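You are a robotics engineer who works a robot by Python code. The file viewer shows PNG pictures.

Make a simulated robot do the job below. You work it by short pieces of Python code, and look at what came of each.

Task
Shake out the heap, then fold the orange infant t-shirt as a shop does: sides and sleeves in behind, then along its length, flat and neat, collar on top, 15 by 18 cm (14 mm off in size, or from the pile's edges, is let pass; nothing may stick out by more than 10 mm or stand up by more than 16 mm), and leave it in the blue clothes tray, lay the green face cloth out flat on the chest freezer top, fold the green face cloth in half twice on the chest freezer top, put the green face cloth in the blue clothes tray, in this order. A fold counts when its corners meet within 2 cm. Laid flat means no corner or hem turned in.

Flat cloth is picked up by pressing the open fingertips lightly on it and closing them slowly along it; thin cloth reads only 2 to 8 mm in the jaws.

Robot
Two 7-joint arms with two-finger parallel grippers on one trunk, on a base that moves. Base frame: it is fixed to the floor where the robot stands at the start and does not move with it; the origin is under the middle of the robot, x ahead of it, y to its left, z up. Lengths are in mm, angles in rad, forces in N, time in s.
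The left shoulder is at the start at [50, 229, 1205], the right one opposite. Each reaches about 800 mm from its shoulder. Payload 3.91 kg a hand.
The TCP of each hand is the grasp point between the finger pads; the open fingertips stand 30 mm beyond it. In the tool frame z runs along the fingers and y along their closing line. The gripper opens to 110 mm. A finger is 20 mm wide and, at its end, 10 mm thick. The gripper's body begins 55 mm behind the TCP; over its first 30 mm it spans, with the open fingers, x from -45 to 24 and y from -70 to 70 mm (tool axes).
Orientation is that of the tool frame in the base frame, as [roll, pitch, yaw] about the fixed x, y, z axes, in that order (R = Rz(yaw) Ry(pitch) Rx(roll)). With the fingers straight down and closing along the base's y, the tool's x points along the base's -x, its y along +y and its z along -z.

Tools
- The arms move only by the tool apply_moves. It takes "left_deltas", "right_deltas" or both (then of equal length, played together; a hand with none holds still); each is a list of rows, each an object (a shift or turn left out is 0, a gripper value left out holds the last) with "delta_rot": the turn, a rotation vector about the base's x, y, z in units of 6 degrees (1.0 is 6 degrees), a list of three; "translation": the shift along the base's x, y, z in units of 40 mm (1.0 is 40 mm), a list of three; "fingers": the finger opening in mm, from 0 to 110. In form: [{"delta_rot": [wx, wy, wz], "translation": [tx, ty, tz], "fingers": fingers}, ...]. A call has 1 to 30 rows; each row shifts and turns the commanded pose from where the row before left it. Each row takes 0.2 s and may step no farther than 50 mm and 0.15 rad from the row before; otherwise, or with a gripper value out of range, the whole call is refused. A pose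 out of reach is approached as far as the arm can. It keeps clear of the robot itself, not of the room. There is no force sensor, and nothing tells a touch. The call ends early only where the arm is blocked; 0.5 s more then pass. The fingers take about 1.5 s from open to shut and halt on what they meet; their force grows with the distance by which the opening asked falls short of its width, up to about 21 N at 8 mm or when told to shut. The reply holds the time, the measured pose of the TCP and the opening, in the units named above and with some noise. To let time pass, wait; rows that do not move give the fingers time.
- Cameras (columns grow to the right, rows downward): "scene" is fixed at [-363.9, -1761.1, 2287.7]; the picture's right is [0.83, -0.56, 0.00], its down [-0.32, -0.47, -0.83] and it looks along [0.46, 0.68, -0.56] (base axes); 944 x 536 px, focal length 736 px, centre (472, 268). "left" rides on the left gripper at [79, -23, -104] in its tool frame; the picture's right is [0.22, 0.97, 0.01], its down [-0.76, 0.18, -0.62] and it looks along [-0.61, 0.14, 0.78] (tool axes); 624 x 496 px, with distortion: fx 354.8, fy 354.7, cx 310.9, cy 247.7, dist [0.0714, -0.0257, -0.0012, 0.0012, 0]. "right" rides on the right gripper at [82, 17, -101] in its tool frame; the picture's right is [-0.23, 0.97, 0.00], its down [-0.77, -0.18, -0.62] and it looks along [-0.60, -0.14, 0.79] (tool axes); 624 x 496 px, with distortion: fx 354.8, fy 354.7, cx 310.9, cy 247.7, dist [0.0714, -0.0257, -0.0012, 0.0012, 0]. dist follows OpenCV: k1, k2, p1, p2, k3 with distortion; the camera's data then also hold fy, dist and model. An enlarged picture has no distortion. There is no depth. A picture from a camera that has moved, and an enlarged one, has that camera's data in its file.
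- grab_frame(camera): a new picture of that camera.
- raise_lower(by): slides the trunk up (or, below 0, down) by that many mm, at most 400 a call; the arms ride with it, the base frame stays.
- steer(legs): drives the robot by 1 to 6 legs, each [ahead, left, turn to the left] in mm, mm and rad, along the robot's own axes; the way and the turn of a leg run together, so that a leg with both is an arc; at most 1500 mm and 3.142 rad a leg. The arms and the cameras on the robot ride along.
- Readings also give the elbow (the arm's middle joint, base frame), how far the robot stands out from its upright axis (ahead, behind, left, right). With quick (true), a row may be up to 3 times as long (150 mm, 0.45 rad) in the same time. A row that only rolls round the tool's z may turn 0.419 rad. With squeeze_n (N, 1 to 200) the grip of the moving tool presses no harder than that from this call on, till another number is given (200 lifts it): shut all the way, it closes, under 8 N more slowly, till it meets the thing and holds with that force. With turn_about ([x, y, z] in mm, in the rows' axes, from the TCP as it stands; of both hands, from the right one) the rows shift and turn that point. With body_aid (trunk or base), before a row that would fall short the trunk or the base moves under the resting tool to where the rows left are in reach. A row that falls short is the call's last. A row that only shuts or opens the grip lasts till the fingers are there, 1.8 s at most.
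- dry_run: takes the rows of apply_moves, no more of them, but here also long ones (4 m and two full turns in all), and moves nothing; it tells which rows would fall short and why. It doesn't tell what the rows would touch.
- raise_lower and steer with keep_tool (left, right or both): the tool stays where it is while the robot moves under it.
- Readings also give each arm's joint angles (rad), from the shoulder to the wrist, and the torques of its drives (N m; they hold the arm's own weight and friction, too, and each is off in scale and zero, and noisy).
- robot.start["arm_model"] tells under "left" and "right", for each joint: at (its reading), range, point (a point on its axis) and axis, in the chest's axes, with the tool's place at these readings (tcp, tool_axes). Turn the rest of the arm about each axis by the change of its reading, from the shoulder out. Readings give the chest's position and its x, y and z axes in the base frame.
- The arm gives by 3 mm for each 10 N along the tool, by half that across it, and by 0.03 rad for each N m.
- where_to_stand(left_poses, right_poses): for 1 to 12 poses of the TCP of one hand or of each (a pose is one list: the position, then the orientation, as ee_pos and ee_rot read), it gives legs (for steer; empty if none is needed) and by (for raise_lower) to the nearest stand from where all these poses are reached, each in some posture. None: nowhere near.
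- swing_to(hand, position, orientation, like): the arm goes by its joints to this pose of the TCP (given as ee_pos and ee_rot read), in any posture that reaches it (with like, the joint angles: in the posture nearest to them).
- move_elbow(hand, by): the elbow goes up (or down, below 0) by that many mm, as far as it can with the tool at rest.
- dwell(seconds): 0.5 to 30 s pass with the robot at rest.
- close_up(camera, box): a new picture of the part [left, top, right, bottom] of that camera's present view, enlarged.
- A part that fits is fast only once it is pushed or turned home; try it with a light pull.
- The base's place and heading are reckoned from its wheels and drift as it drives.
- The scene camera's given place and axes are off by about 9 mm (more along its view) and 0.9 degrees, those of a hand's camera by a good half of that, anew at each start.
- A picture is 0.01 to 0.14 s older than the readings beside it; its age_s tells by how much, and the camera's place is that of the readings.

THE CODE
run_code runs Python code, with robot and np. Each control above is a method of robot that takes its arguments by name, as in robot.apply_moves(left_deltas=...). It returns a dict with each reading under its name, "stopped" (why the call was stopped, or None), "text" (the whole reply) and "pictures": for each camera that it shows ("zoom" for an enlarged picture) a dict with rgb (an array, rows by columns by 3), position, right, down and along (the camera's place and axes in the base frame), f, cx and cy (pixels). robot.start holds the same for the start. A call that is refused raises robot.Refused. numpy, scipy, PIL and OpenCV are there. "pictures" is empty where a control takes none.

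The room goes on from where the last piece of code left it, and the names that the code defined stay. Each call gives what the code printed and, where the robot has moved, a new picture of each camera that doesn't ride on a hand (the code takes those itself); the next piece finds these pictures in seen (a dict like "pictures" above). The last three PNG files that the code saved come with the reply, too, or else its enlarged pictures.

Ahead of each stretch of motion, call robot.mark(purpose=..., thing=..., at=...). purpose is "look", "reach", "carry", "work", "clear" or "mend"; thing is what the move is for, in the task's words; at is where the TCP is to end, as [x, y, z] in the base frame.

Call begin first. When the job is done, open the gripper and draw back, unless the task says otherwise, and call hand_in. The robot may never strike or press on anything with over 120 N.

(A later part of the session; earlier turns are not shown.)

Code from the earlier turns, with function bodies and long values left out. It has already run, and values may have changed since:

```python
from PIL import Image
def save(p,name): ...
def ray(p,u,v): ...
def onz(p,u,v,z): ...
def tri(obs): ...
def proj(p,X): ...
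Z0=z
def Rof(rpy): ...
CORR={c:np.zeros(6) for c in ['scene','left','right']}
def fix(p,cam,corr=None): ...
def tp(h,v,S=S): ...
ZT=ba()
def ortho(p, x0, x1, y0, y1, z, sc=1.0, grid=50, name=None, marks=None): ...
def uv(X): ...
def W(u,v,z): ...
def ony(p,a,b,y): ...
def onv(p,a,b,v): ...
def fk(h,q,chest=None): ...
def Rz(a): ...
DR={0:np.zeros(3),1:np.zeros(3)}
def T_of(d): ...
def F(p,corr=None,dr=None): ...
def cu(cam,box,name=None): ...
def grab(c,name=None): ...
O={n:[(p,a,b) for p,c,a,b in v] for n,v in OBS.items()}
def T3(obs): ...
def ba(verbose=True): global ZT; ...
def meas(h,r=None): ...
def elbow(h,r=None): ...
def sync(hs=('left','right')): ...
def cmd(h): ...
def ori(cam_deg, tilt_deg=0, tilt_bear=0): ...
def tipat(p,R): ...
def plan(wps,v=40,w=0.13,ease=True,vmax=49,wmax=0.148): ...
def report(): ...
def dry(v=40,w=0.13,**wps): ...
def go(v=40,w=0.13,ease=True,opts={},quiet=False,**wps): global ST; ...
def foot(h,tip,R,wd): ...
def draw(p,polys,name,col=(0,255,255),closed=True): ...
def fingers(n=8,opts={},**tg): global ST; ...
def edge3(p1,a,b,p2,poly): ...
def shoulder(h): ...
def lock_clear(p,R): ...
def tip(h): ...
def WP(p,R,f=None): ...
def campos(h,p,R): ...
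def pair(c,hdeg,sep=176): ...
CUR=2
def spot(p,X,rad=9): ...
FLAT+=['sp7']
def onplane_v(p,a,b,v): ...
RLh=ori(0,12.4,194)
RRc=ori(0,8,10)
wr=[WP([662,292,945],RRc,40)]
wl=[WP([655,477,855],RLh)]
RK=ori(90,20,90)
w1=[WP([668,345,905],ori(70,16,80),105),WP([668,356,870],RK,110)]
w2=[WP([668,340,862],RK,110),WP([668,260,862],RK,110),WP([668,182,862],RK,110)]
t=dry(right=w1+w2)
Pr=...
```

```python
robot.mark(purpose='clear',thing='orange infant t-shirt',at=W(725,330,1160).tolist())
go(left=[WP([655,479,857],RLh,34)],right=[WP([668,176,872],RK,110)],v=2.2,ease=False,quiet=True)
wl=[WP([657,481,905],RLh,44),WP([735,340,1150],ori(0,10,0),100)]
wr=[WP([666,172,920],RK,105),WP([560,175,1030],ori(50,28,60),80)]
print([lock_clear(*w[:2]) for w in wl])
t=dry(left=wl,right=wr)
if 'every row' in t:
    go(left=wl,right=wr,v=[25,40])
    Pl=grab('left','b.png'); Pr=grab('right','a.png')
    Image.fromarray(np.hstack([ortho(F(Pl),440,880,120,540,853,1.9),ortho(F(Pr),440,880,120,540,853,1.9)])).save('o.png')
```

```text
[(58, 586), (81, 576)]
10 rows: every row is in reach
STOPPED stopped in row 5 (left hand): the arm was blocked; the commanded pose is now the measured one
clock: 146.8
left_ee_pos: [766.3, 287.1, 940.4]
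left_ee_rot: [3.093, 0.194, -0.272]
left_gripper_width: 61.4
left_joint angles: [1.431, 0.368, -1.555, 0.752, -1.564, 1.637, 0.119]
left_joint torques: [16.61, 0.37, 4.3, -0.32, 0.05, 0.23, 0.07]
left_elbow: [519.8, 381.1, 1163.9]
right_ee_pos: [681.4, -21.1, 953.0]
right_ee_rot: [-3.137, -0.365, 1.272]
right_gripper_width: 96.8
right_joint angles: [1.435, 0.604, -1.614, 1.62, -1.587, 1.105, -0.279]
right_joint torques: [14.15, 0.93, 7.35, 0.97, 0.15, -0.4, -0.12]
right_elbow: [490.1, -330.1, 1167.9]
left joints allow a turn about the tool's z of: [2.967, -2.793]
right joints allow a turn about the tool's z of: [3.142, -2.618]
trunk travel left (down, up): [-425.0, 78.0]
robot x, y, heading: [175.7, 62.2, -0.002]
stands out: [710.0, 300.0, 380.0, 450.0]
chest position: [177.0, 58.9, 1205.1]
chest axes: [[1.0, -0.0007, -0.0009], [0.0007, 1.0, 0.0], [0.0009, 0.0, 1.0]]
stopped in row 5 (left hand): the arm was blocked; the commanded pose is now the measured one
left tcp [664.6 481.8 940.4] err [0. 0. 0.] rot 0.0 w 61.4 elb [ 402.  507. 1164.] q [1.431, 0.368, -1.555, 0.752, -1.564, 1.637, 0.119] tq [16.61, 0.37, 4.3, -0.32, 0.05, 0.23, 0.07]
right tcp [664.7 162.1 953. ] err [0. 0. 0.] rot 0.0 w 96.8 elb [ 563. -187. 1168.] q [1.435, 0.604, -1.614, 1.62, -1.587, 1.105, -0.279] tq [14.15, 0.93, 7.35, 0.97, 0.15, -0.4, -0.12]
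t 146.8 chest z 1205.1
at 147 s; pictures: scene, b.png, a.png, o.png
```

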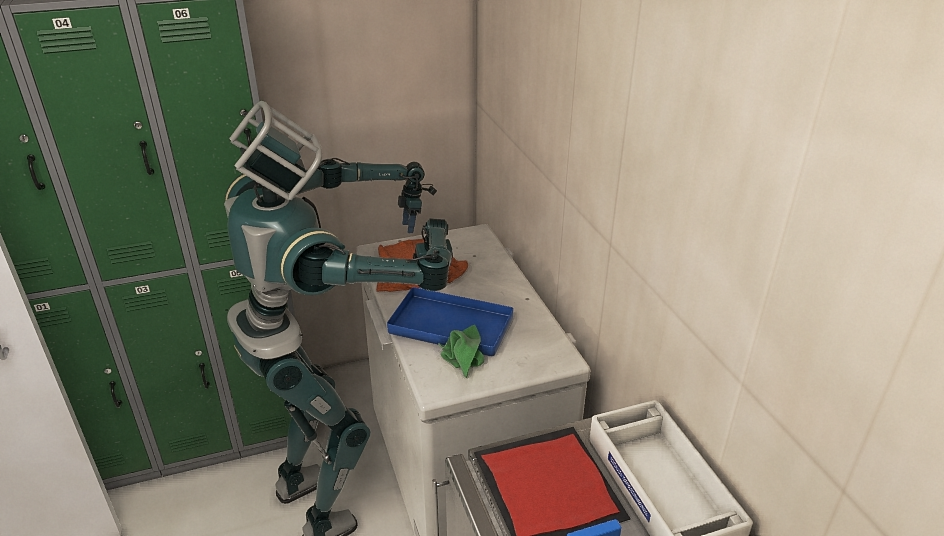

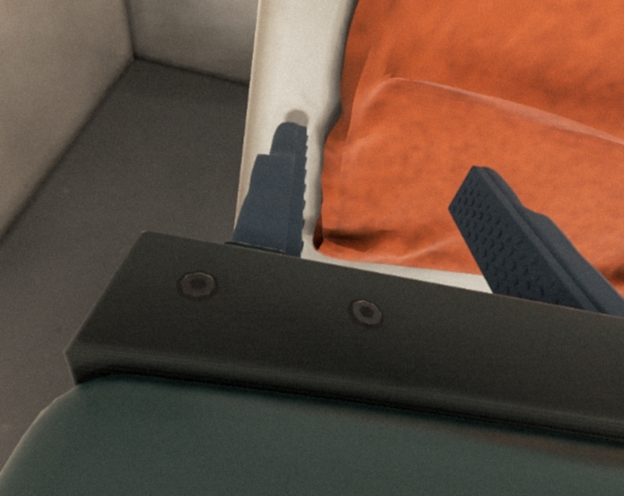

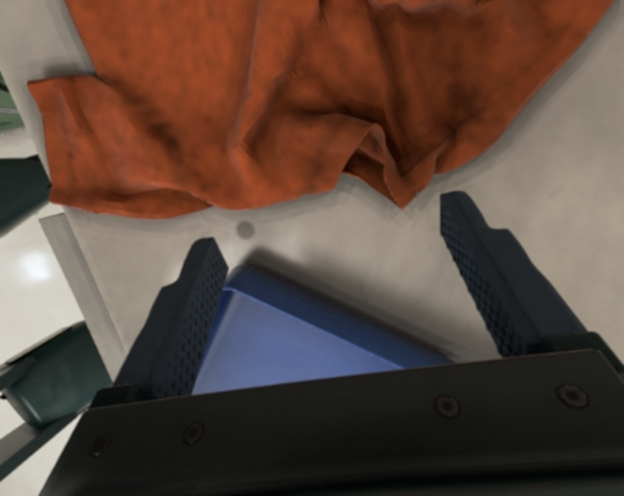

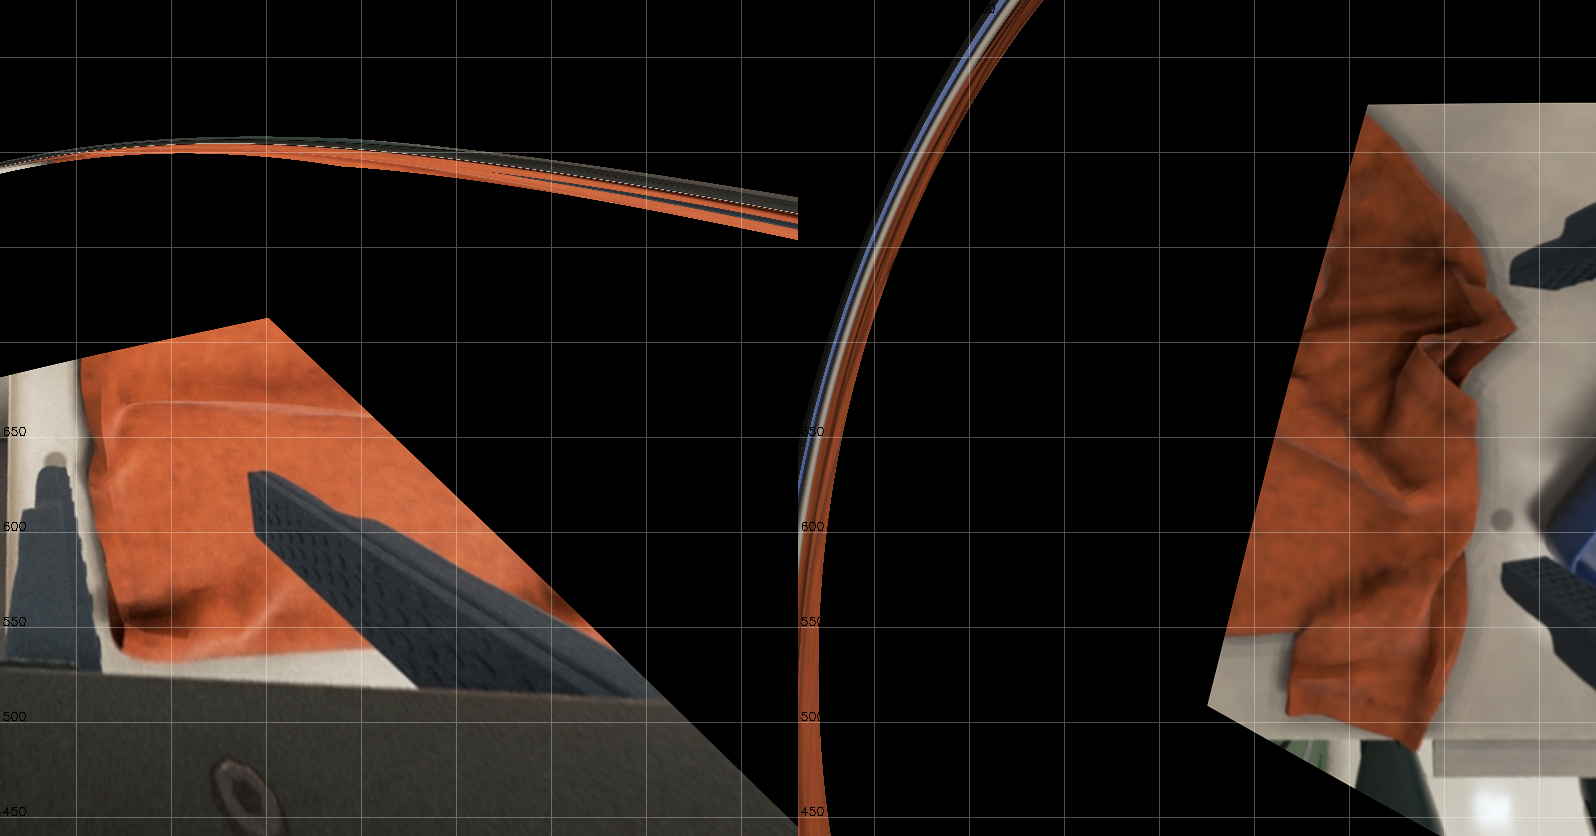

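```python
def path_clear(v=40,w=0.13,**wps):
    if 'left' not in wps: return 999
    rows,path=plan(wps,v,w); Rw,t=T_of(DR[CUR]); pp,qq,_=path['left']
    return min(lock_clear(Rw@p+t,Rw@q)[0] for p,q in zip(pp[1:],qq[1:]))
def ok(v=40,w=0.13,lim=60,**wps):
    c=path_clear(v,w,**wps); print('locker clearance',c,end='; '); t=dry(v,w,**wps)
    return ('every row' in t) and c>=lim
print(lock_clear(*cmd('left')))
wl=[WP([672,420,940],ori(0,11,190),70),WP([700,350,1040],ori(0,2,180),90),WP([738,325,1150],ori(0,10,0),100)]
wr=[WP([655,170,940],RK,95),WP([610,172,990],ori(70,24,75),90),WP([560,175,1030],ori(50,28,60),80)]
if ok(left=wl,right=wr,lim=56):
    go(left=wl,right=wr,v=32)
    Pl=grab('left','b.png'); Pr=grab('right','a.png')
    Image.fromarray(np.hstack([ortho(F(Pl),440,880,120,540,853,1.9),ortho(F(Pr),440,880,120,540,853,1.9)])).save('o.png')
```

```text
(56, 582)
locker clearance 59; 9 rows: every row is in reach
left tcp [ 731.8  324.7 1180.4] err [-1.  -0.3  0.9] rot 0.004 w 100.1 elb [ 431.  430. 1282.] q [1.819, 0.103, -1.435, 0.785, -1.58, 1.696, 0.424] tq [16.68, 0.21, 4.44, -0.72, -0.17, -0.15, 0.1]
right tcp [ 551.9  162.1 1057.3] err [-1.1 -0.7  0.8] rot 0.006 w 80.1 elb [ 557. -211. 1218.] q [1.628, 0.688, -1.548, 2.218, -1.845, 1.246, 0.983] tq [11.35, -0.27, 6.62, -0.51, -0.27, -0.47, -0.16]
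t 150.0 chest z 1203.2
at 150 s; pictures: scene, b.png, a.png, o.png
```

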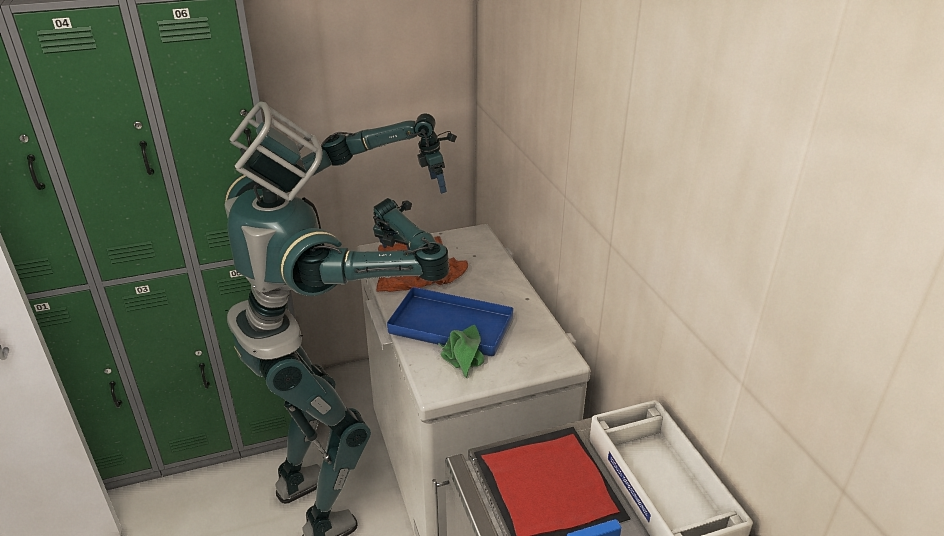

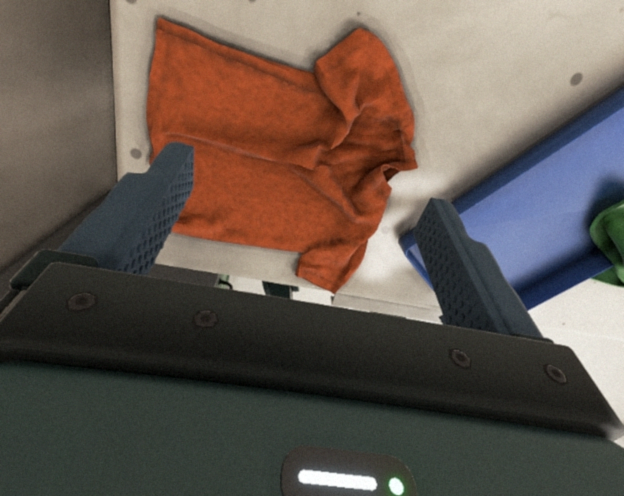

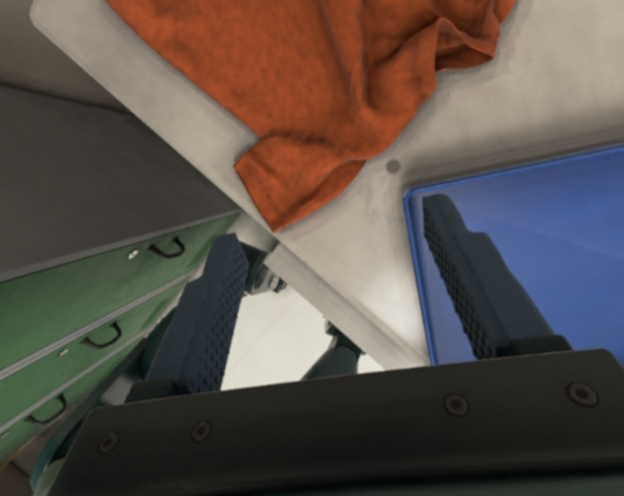

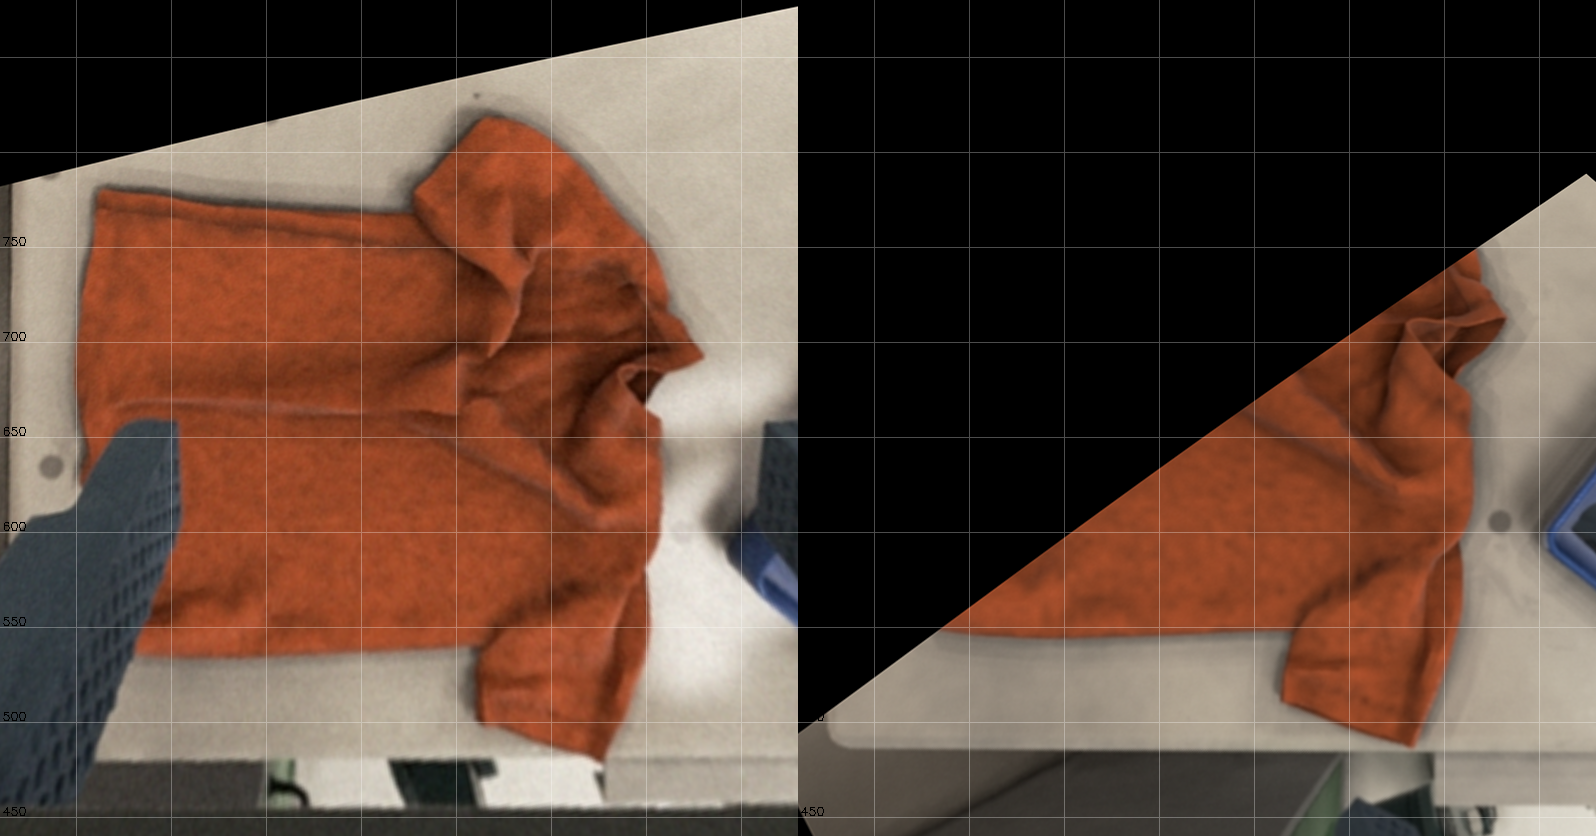

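```python
LY=cu('left',[270,15,460,190],'a.png'); LY2=cu('left',[270,140,440,300],'b.png')
ZY=cu('scene',[418,252,478,290]); ZY2=cu('scene',[372,263,432,298])
Image.fromarray(np.vstack([ZY['rgb'],ZY2['rgb']])).save('c.png')
```

```text
at 150 s; pictures: a.png, b.png, c.png
```

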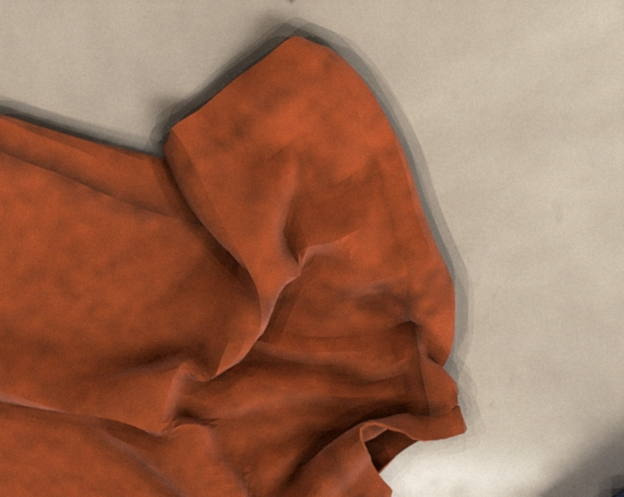

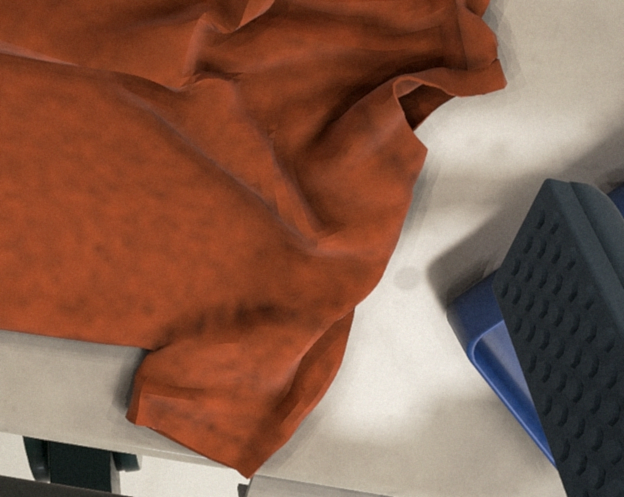

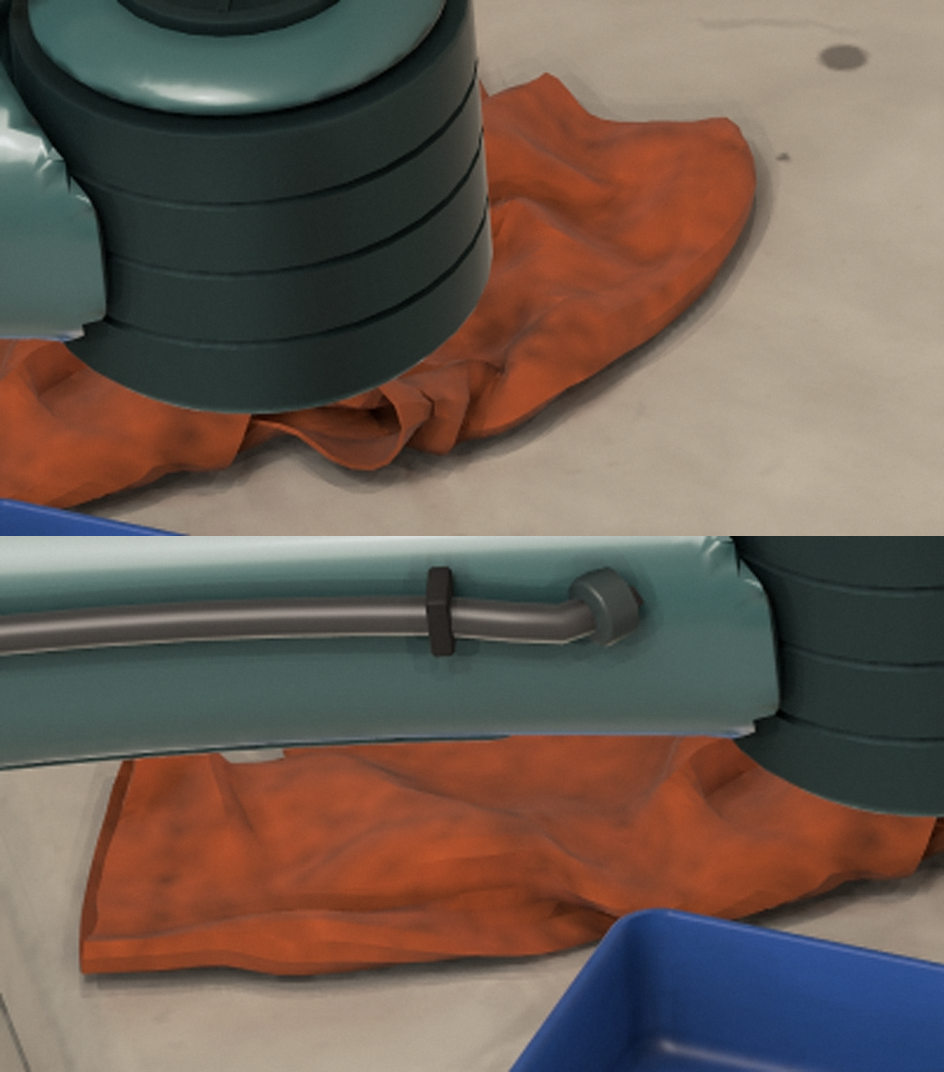

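```python
robot.mark(purpose='reach',thing='orange infant t-shirt',at=W(767,223,1180).tolist())
ST=robot.steer(legs=[[0,0,-0.17]]); print(ST['stopped'],ST['robot x, y, heading'])
CUR=3; DR[3]=DR[2].copy(); sync()
print(shoulder('left').round(),shoulder('right').round()); report()
Pl=grab('left','a.png'); Pr=grab('right','b.png')
LM={n:T3(O[n])[0] for n in O}
for p in (Pl,Pr):
    for n in FLAT:
        q=proj(F(p),LM[n])[0]
        if 12<q[0]<612 and 12<q[1]<330:
            a,b=spot(p,LM[n],7); print(p['cam'],n,q.round(),(round(a,1),round(b,1)),(onz(F(p),a,b,ZT)-LM[n]).round(1))
```

```text
None [177.2, 62.7, -0.16]
[ 181.  338. 1203.] [ 231. -117. 1203.]
left tcp [ 760.   229.1 1180.6] err [0. 0. 0.] rot 0.0 w 100.1 elb [ 479.  381. 1282.] q [1.819, 0.101, -1.436, 0.784, -1.58, 1.696, 0.422] tq [16.44, 0.63, 4.84, -0.15, -0.11, -0.26, 0.12]
right tcp [ 556.    97.5 1057.3] err [0. 0. 0.] rot 0.0 w 80.1 elb [ 500. -271. 1218.] q [1.628, 0.688, -1.548, 2.218, -1.845, 1.246, 0.983] tq [10.99, -0.12, 6.54, -0.69, -0.27, -0.36, -0.09]
t 151.1 chest z 1203.2
left sp1 [556. 303.] (np.float64(554.1), np.float64(312.0)) [-17.7  -3.8   0.2]
left sp2 [581. 256.] (np.float64(584.9), np.float64(250.5)) [ 9.5 -2.4 -0.7]
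left sp3 [ 85. 198.] (np.float64(93.6), np.float64(198.6)) [-0.5 -9.7 -1.5]
left sp4 [339. 232.] (np.float64(352.1), np.float64(233.3)) [ -1.  -18.5   1.1]
left sp6 [152.  36.] (np.float64(145.8), np.float64(37.6)) [-1.5  6.6 -0.4]
left sp8 [256.  29.] (np.float64(250.9), np.float64(37.8)) [-8.1  5.7  1.2]
left sp7 [41. 55.] (np.float64(35.6), np.float64(57.3)) [-2.8  5.   1.4]
right sp4 [311. 133.] (np.float64(316.9), np.float64(128.7)) [ 5.4 -3.1  1.1]
at 151 s; pictures: scene, a.png, b.png
```

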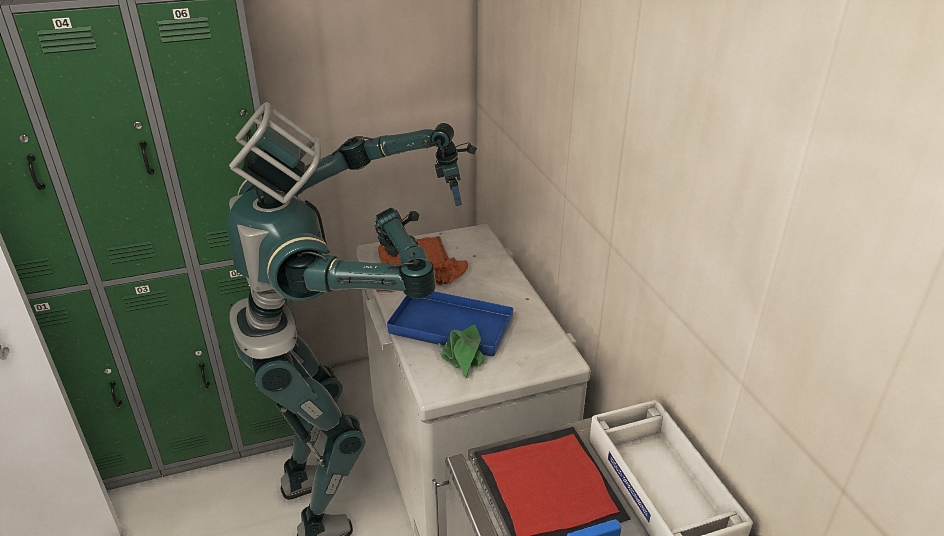

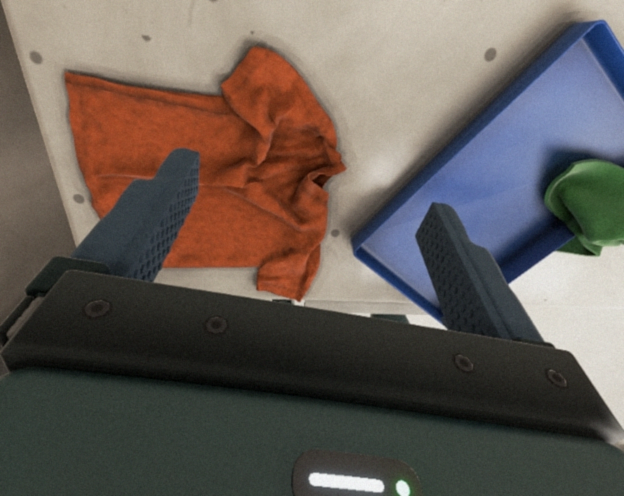

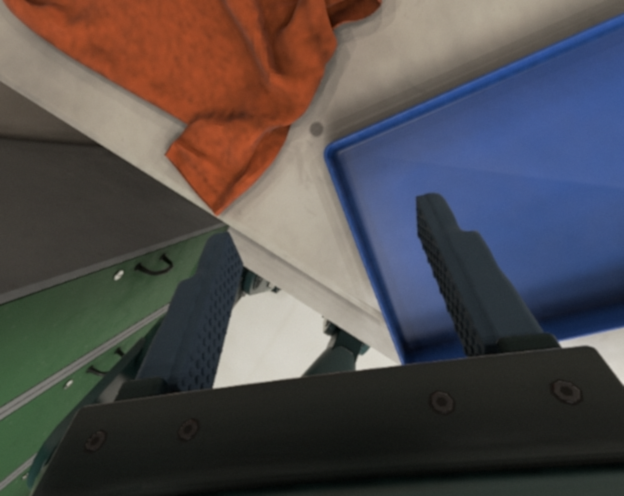

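```python
for n,(a,b) in dict(sp3=(79,199),sp4=(335,233),sp6=(146,38),sp7=(36,57.5)).items(): O[n].append((Pl,a,b))
O['sp9']=[(Z0,587,241.5),(Pl,490,54)]; FLAT.append('sp9'); O['tFL'].append((Pl,354,250))
O['sp4']=[o for o in O['sp4'] if not (o[0]['cam']=='right' and o[0]['st']>=2)]
O['tFL']=[o for o in O['tFL'] if not (o[0]['cam']=='right' and o[0]['st']>=2)]
ba(False); print(DR,ZT,{c:(np.degrees(CORR[c][:3]).round(2),CORR[c][3:].round(1)) for c in CORR})
LM={n:T3(O[n])[0] for n in O}
for n in ('sp3','sp4','sp6','sp7','sp9','tFL','tNL','tFR','tNR'): print(n,T3(O[n]))
print('right sees',onz(F(Pr),317,129,ZT)-LM['sp4'],onz(F(Pr),326,152,LM['tFL'][2])-LM['tFL'])
LW=cu('left',[40,10,400,310])
Image.fromarray(np.hstack([ortho(F(LW),440,880,120,540,853,1.9),ortho(F(Pr),440,880,120,540,853,1.9)])).save('o.png')
```

```text
{0: array([0., 0., 0.]), 1: array([ 4.36742214e+00, -7.01158560e-01, -3.30246050e-03]), 2: array([ 2.41386582e+00, -1.82026931e+00, -1.26271570e-03]), 3: array([ 1.0089544 , -3.13463357, -0.0073651 ])} 848.9081246931711 {'scene': (array([0.67, 0.36, 0.26]), array([0.9, 1.9, 7.7])), 'left': (array([-0.02, -0.18, -0.28]), array([1.7, 0.2, 0.8])), 'right': (array([ 0.66,  0.13, -0.37]), array([-5.6, -0.1, -0.8]))}
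sp3 (array([633.3, 509.9, 849.7]), [0.6, 0.7, 0.4, 0.2])
sp4 (array([596.7, 174. , 847.8]), [0.8, 1.7, 0.4, 1.0])
sp6 (array([818.8, 394.3, 849.5]), [0.4, 1.5, 0.2, 1.4, 0.1])
sp7 (array([792.5, 512.5, 848.3]), [0.5, 0.6, 0.1])
sp9 (array([876.1,   7.8, 860.7]), [55.9, 55.9])
tFL (array([590. , 152.1, 885.4]), [1.4, 1.1, 0.8, 1.9, 2.3])
tNL (array([464. ,  -9.6, 887.6]), [0.7, 1.5, 0.9])
tFR (array([854.6, -64.7, 891.2]), [0.7, 0.7])
tNR (array([ 733.8, -221.4,  887.7]), [0.2, 0.8, 0.8])
right sees [ 9.04038293 -8.67816404  1.10812469] [ 3.17170955 -9.8010267   0.        ]
at 151 s; pictures: o.png
```

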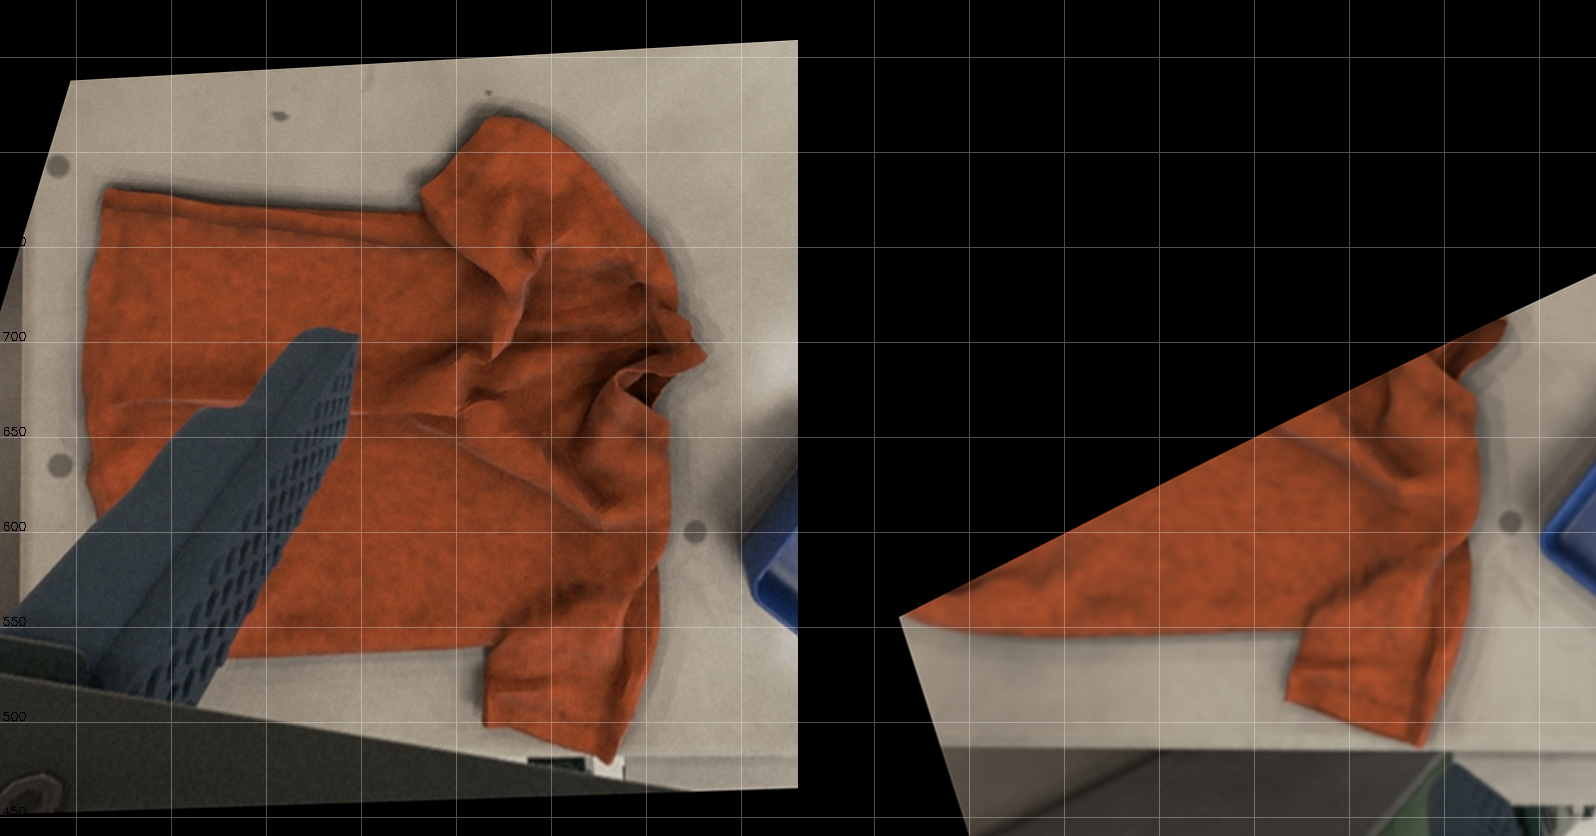

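```python
del O['sp9']; FLAT.remove('sp9'); ba(False); LM={n:T3(O[n])[0] for n in O}; print(DR[3],ZT)
print('right sees',onz(F(Pr),317,129,ZT)-LM['sp4'],onz(F(Pr),326,152,LM['tFL'][2])-LM['tFL'])
print('far sleeve corner',T3([(LY,297,37),(ZY,727,118)]),T3([(LY,172,128),(ZY,547,73)]))
print('near sleeve corner',T3([(LY2,247,477),(ZY2,82,437)]))
for a,b in ((247,45),(222,85),(265,46)): print(onz(F(Pl),a,b,855).round())
for a,b in ((219,214),(166,154)): print(onz(F(Pr),a,b,854).round())
```

```text
[ 0.57576071  0.23953434 -0.01276982] 848.9707004485886
right sees [ 7.4614117  -8.13179706  0.47070045] [ 1.3922709  -9.31463581  0.        ]
far sleeve corner (array([818.2, 283.5, 863.5]), [0.2, 0.2]) (array([781.1, 320.1, 862.3]), [1.1, 1.1])
near sleeve corner (array([478.2, 219.9, 849.5]), [1.0, 1.0])
[819. 288. 855.]
[780. 317. 855.]
[819. 269. 855.]
[488. 211. 854.]
[512. 283. 854.]
at 151 s; pictures: none, as the robot has not moved
```

```python
def ori2(cam,t1,b1,t2=0,b2=0):
    vx=t1*np.cos(np.radians(b1))+t2*np.cos(np.radians(b2)); vy=t1*np.sin(np.radians(b1))+t2*np.sin(np.radians(b2))
    return ori(cam,np.hypot(vx,vy),np.degrees(np.arctan2(vy,vx)))
RLs=ori2(-44,16,-44,3,226); RRs=ori2(72,6,72,3,-18)
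pL=np.array([800,284,0.]); pR=np.array([507,231,0.])
wl=[WP(pL+[0,0,900],RLs,40)]; wr=[WP(pR+[0,0,900],RRs,40)]
if ok(left=wl+[WP(pL+[0,0,850],RLs,40)],right=wr+[WP(pR+[0,0,850],RRs,40)]):
    robot.mark(purpose='reach',thing='orange infant t-shirt',at=W(800,284,880).tolist())
    go(left=wl,right=wr)
    Z2=cu('left',[200,0,520,260]); draw(Z2,foot('left',pL+[0,0,853],RLs,40),'a.png')
    Z3=cu('right',[180,0,500,260]); draw(Z3,foot('right',pR+[0,0,852],RRs,40),'b.png')
```

```text
locker clearance 98; 9 rows: every row is in reach
left tcp [795.3 290.  928.3] err [ 0.1 -0.9 -0.5] rot 0.004 w 40.5 elb [ 477.  414. 1145.] q [1.37, 0.22, -1.438, 0.656, -1.585, 1.244, -0.469] tq [18.24, 0.66, 3.9, 0.79, 0.01, -0.19, 0.13]
right tcp [504.4 226.9 929.4] err [-0.1 -1.6 -0.4] rot 0.004 w 39.8 elb [ 533.  -81. 1172.] q [1.482, 0.038, -1.754, 1.71, -1.787, 1.333, 0.548] tq [11.59, -0.27, 6.86, 0.44, -0.17, -0.32, -0.15]
t 153.2 chest z 1203.2
at 153 s; pictures: scene, a.png, b.png
```

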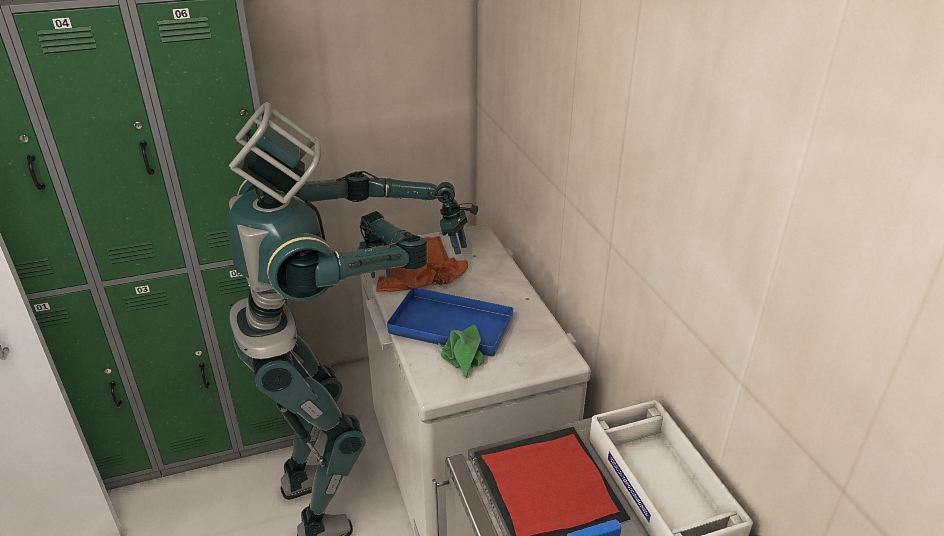

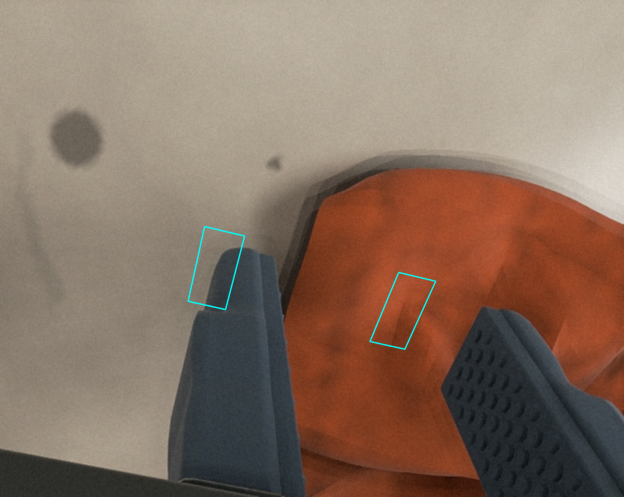

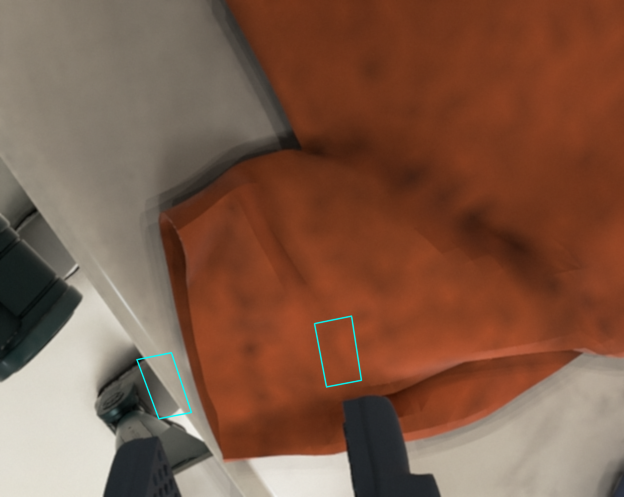

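```python
pL=pL+6*np.array([np.cos(np.radians(226)),np.sin(np.radians(226)),0]); pR=pR+[0,3,0]
go(left=[WP(pL+[0,0,866],RLs),WP(pL+[0,0,849.5],RLs)],right=[WP(pR+[0,0,866],RRs),WP(pR+[0,0,850],RRs)],v=[25,9])
robot.mark(purpose='work',thing='orange infant t-shirt',at=W(*cmd('left')[0]).tolist())
fingers(7,left=0,right=0)
cu('left',[200,60,520,320],'a.png'); cu('right',[180,80,500,340],'b.png');
```

```text
left tcp [790.9 285.5 878.3] err [-0.1 -1.   0. ] rot 0.004 w 40.5 elb [ 475.  400. 1121.] q [1.293, 0.175, -1.449, 0.576, -1.595, 1.161, -0.513] tq [16.88, -0.1, 3.84, 0.63, 0.12, -0.22, 0.09]
right tcp [504.4 230.1 882.4] err [-0.2 -1.4  2.6] rot 0.003 w 39.6 elb [ 528.  -74. 1146.] q [1.4, 0.014, -1.826, 1.644, -1.866, 1.265, 0.541] tq [9.74, -0.52, 5.12, 0.35, 0.01, -0.37, -0.16]
t 154.4 chest z 1203.4
left tcp [791.1 285.7 878.7] err [ 0.2 -0.8  0.4] rot 0.003 w 3.7 elb [ 475.  401. 1121.] q [1.293, 0.178, -1.447, 0.581, -1.595, 1.159, -0.511] tq [15.92, 0.21, 3.02, 0.27, 0.0, -0.05, 0.06]
right tcp [504.8 231.2 883.1] err [ 0.3 -0.3  3.3] rot 0.004 w 5.9 elb [ 528.  -73. 1146.] q [1.401, 0.009, -1.826, 1.641, -1.868, 1.269, 0.543] tq [9.46, -0.79, 4.58, 1.05, 0.34, -0.19, -0.1]
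t 162.3 chest z 1203.2
at 162 s; pictures: scene, a.png, b.png
```

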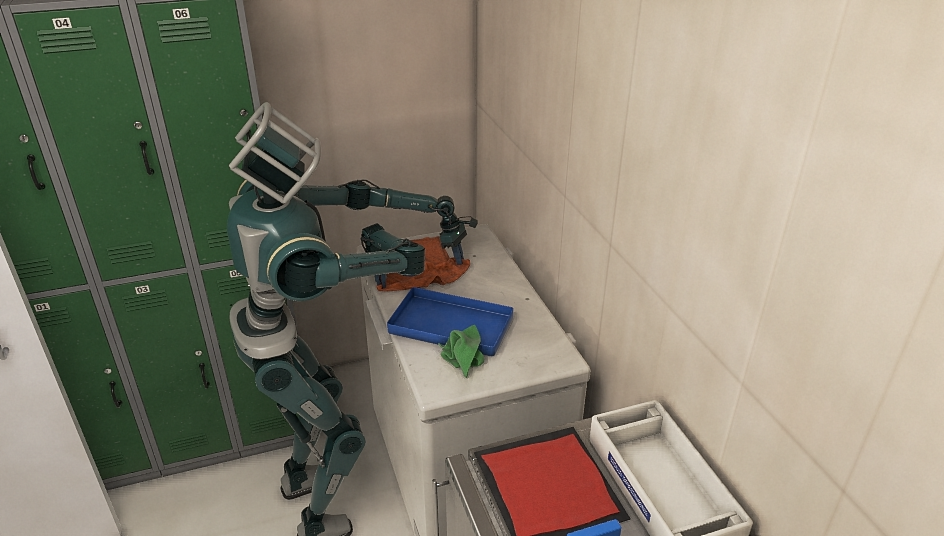

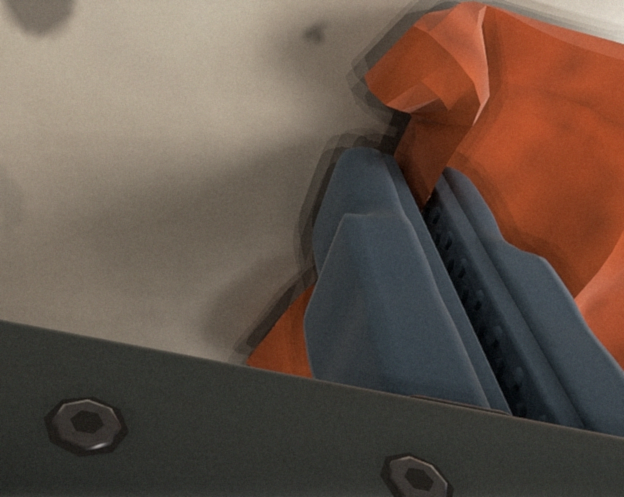

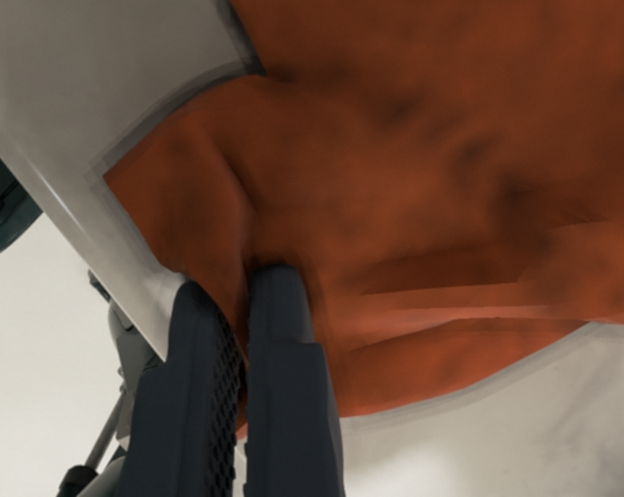

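```python
RLs2=ori(-68,17,-20); RRs2=ori(75,4,60)
wl=[WP(pL+[2,-6,864],RLs),WP([815,236,868],RLs2)]; wr=[WP(pR+[-2,0,866],RRs),WP([484,224,868],RRs2)]
if ok(left=wl,right=wr,v=12):
    go(left=wl,right=wr,v=12)
    Pl=grab('left','a.png'); Pr=grab('right','b.png'); ZC=cu('scene',[360,225,490,305],'c.png')
```

```text
locker clearance 104; 7 rows: every row is in reach
left tcp [807.4 238.8 896.5] err [ 0.6 -0.2 -0.2] rot 0.005 w 3.7 elb [ 483.  372. 1135.] q [1.347, 0.082, -1.553, 0.634, -1.738, 1.1, -0.707] tq [17.8, 0.15, 4.03, 0.71, -0.1, -0.32, 0.16]
right tcp [483.  221.7 898.2] err [ 0.1 -0.5  0.3] rot 0.003 w 4.0 elb [ 530.  -77. 1157.] q [1.438, 0.023, -1.813, 1.714, -1.789, 1.302, 0.527] tq [11.23, -1.13, 6.98, 0.66, 0.08, -0.2, -0.16]
t 164.2 chest z 1202.9
at 164 s; pictures: scene, a.png, b.png, c.png
```

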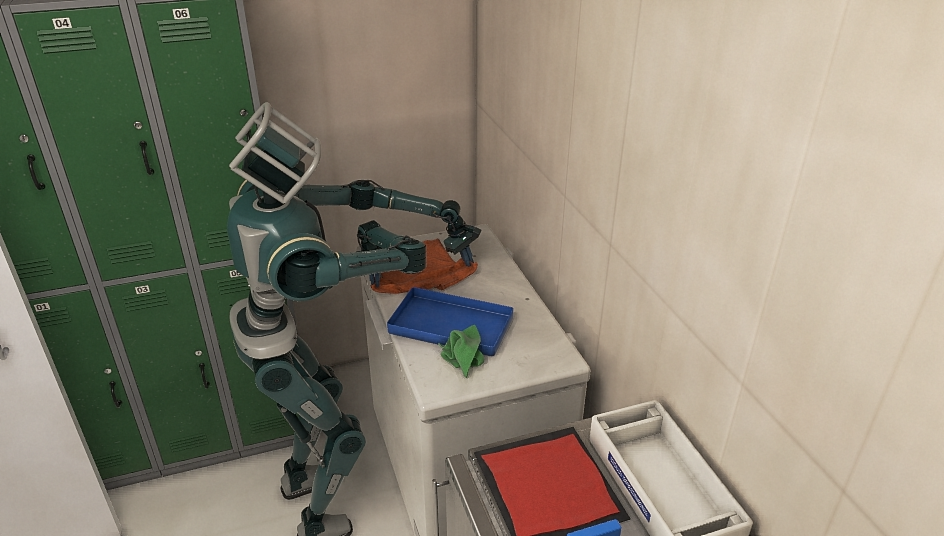

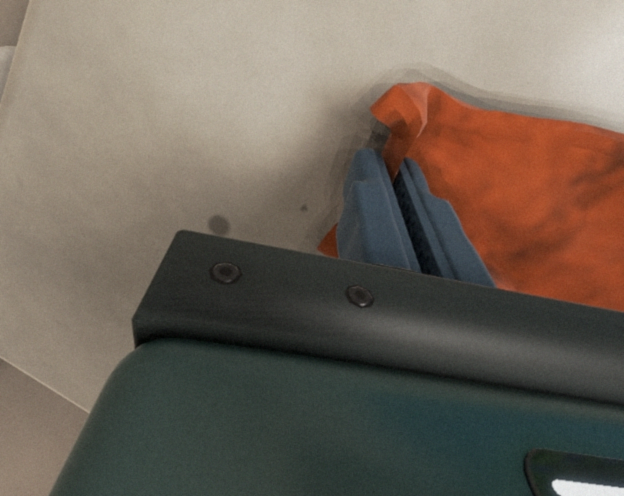

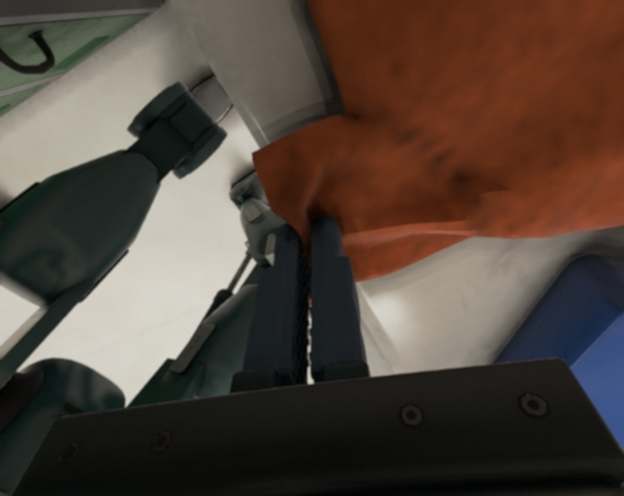

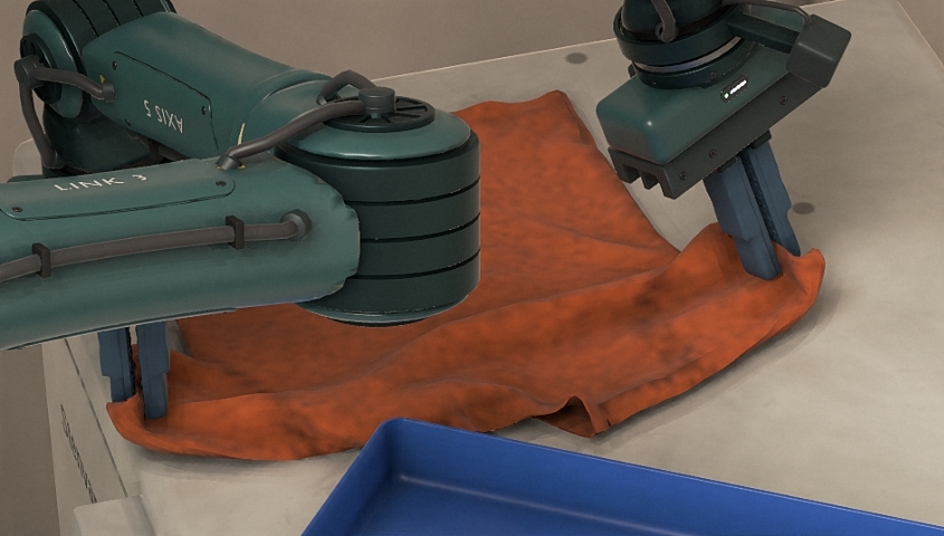

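```python
Image.fromarray(np.hstack([ortho(F(ZC),440,880,120,540,854,1.9),ortho(F(Pr),440,880,120,540,854,1.9)])).save('o.png')
cu('scene',[405,268,465,296],'a.png');
```

```text
at 164 s; pictures: o.png, a.png
```

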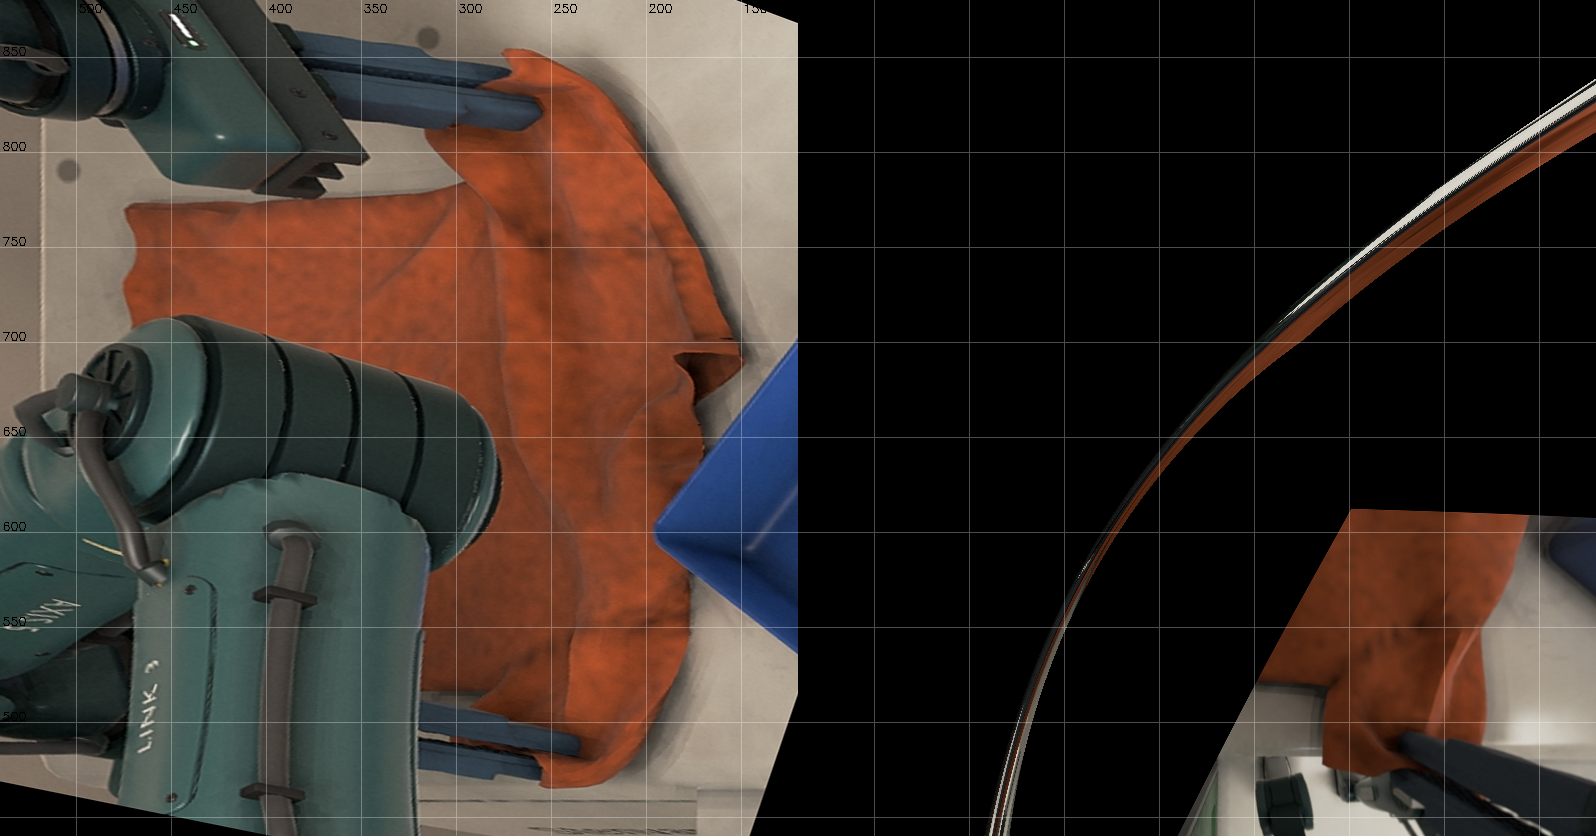

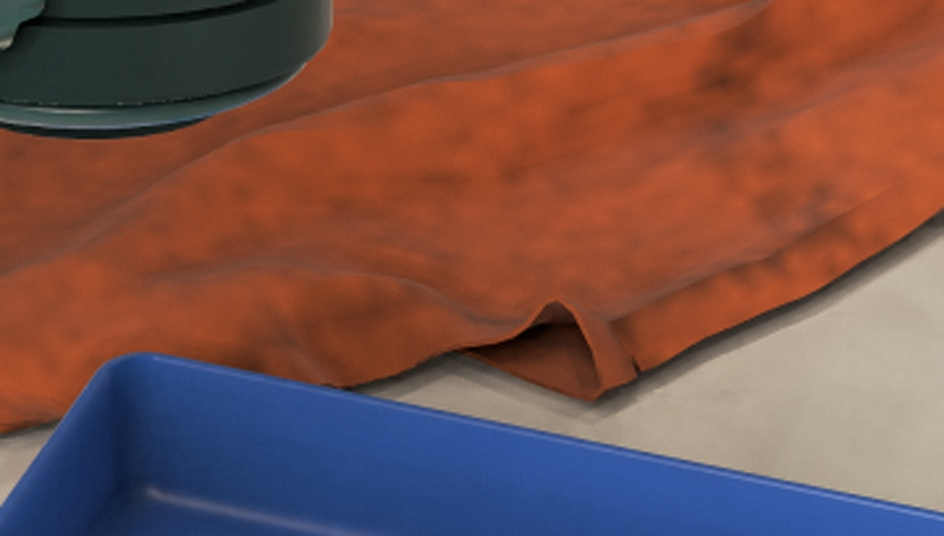

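```python
RRs3=ori2(75,28,0)
wl=[WP([795,236,900],ori(-76,14,-15)),WP([735,236,925],ori(-90,8,0)),WP([675,236,902],ori(-102,10,0)),WP([648,236,872],ori(-108,12,0))]
wr=[WP([486,224,866],ori2(75,12,10)),WP([487,224,864],ori2(75,22,0)),WP([487,224,864],RRs3),WP([487,224,864],RRs3)]
if ok(left=wl,right=wr,v=16,w=0.1):
    robot.mark(purpose='work',thing='orange infant t-shirt',at=W(*wl[-1][0]).tolist())
    go(left=wl,right=wr,v=16,w=0.1)
    Pl=grab('left','a.png'); Pr=grab('right'); ZC=cu('scene',[360,225,490,305],'c.png')
    Image.fromarray(np.hstack([ortho(F(ZC),440,880,120,540,856,1.9),ortho(F(Pl),440,880,120,540,856,1.9)])).save('o.png')
```

```text
locker clearance 83; 14 rows: every row is in reach
left tcp [641.9 236.1 901.2] err [ 0.1  0.1 -0.1] rot 0.004 w 3.7 elb [ 450.  487. 1154.] q [1.408, 0.473, -1.721, 1.63, -1.927, 1.262, -0.744] tq [13.48, 0.36, 6.58, 0.35, -0.18, -0.18, 0.03]
right tcp [472.9 222.9 890.4] err [-0.  -1.1 -0.1] rot 0.005 w 3.7 elb [ 520.  -21. 1173.] q [1.499, -0.168, -1.997, 1.833, -2.159, 1.478, 0.932] tq [10.12, -0.41, 6.32, 0.48, -0.36, 0.17, -0.12]
t 167.6 chest z 1202.9
at 168 s; pictures: scene, a.png, c.png, o.png
```

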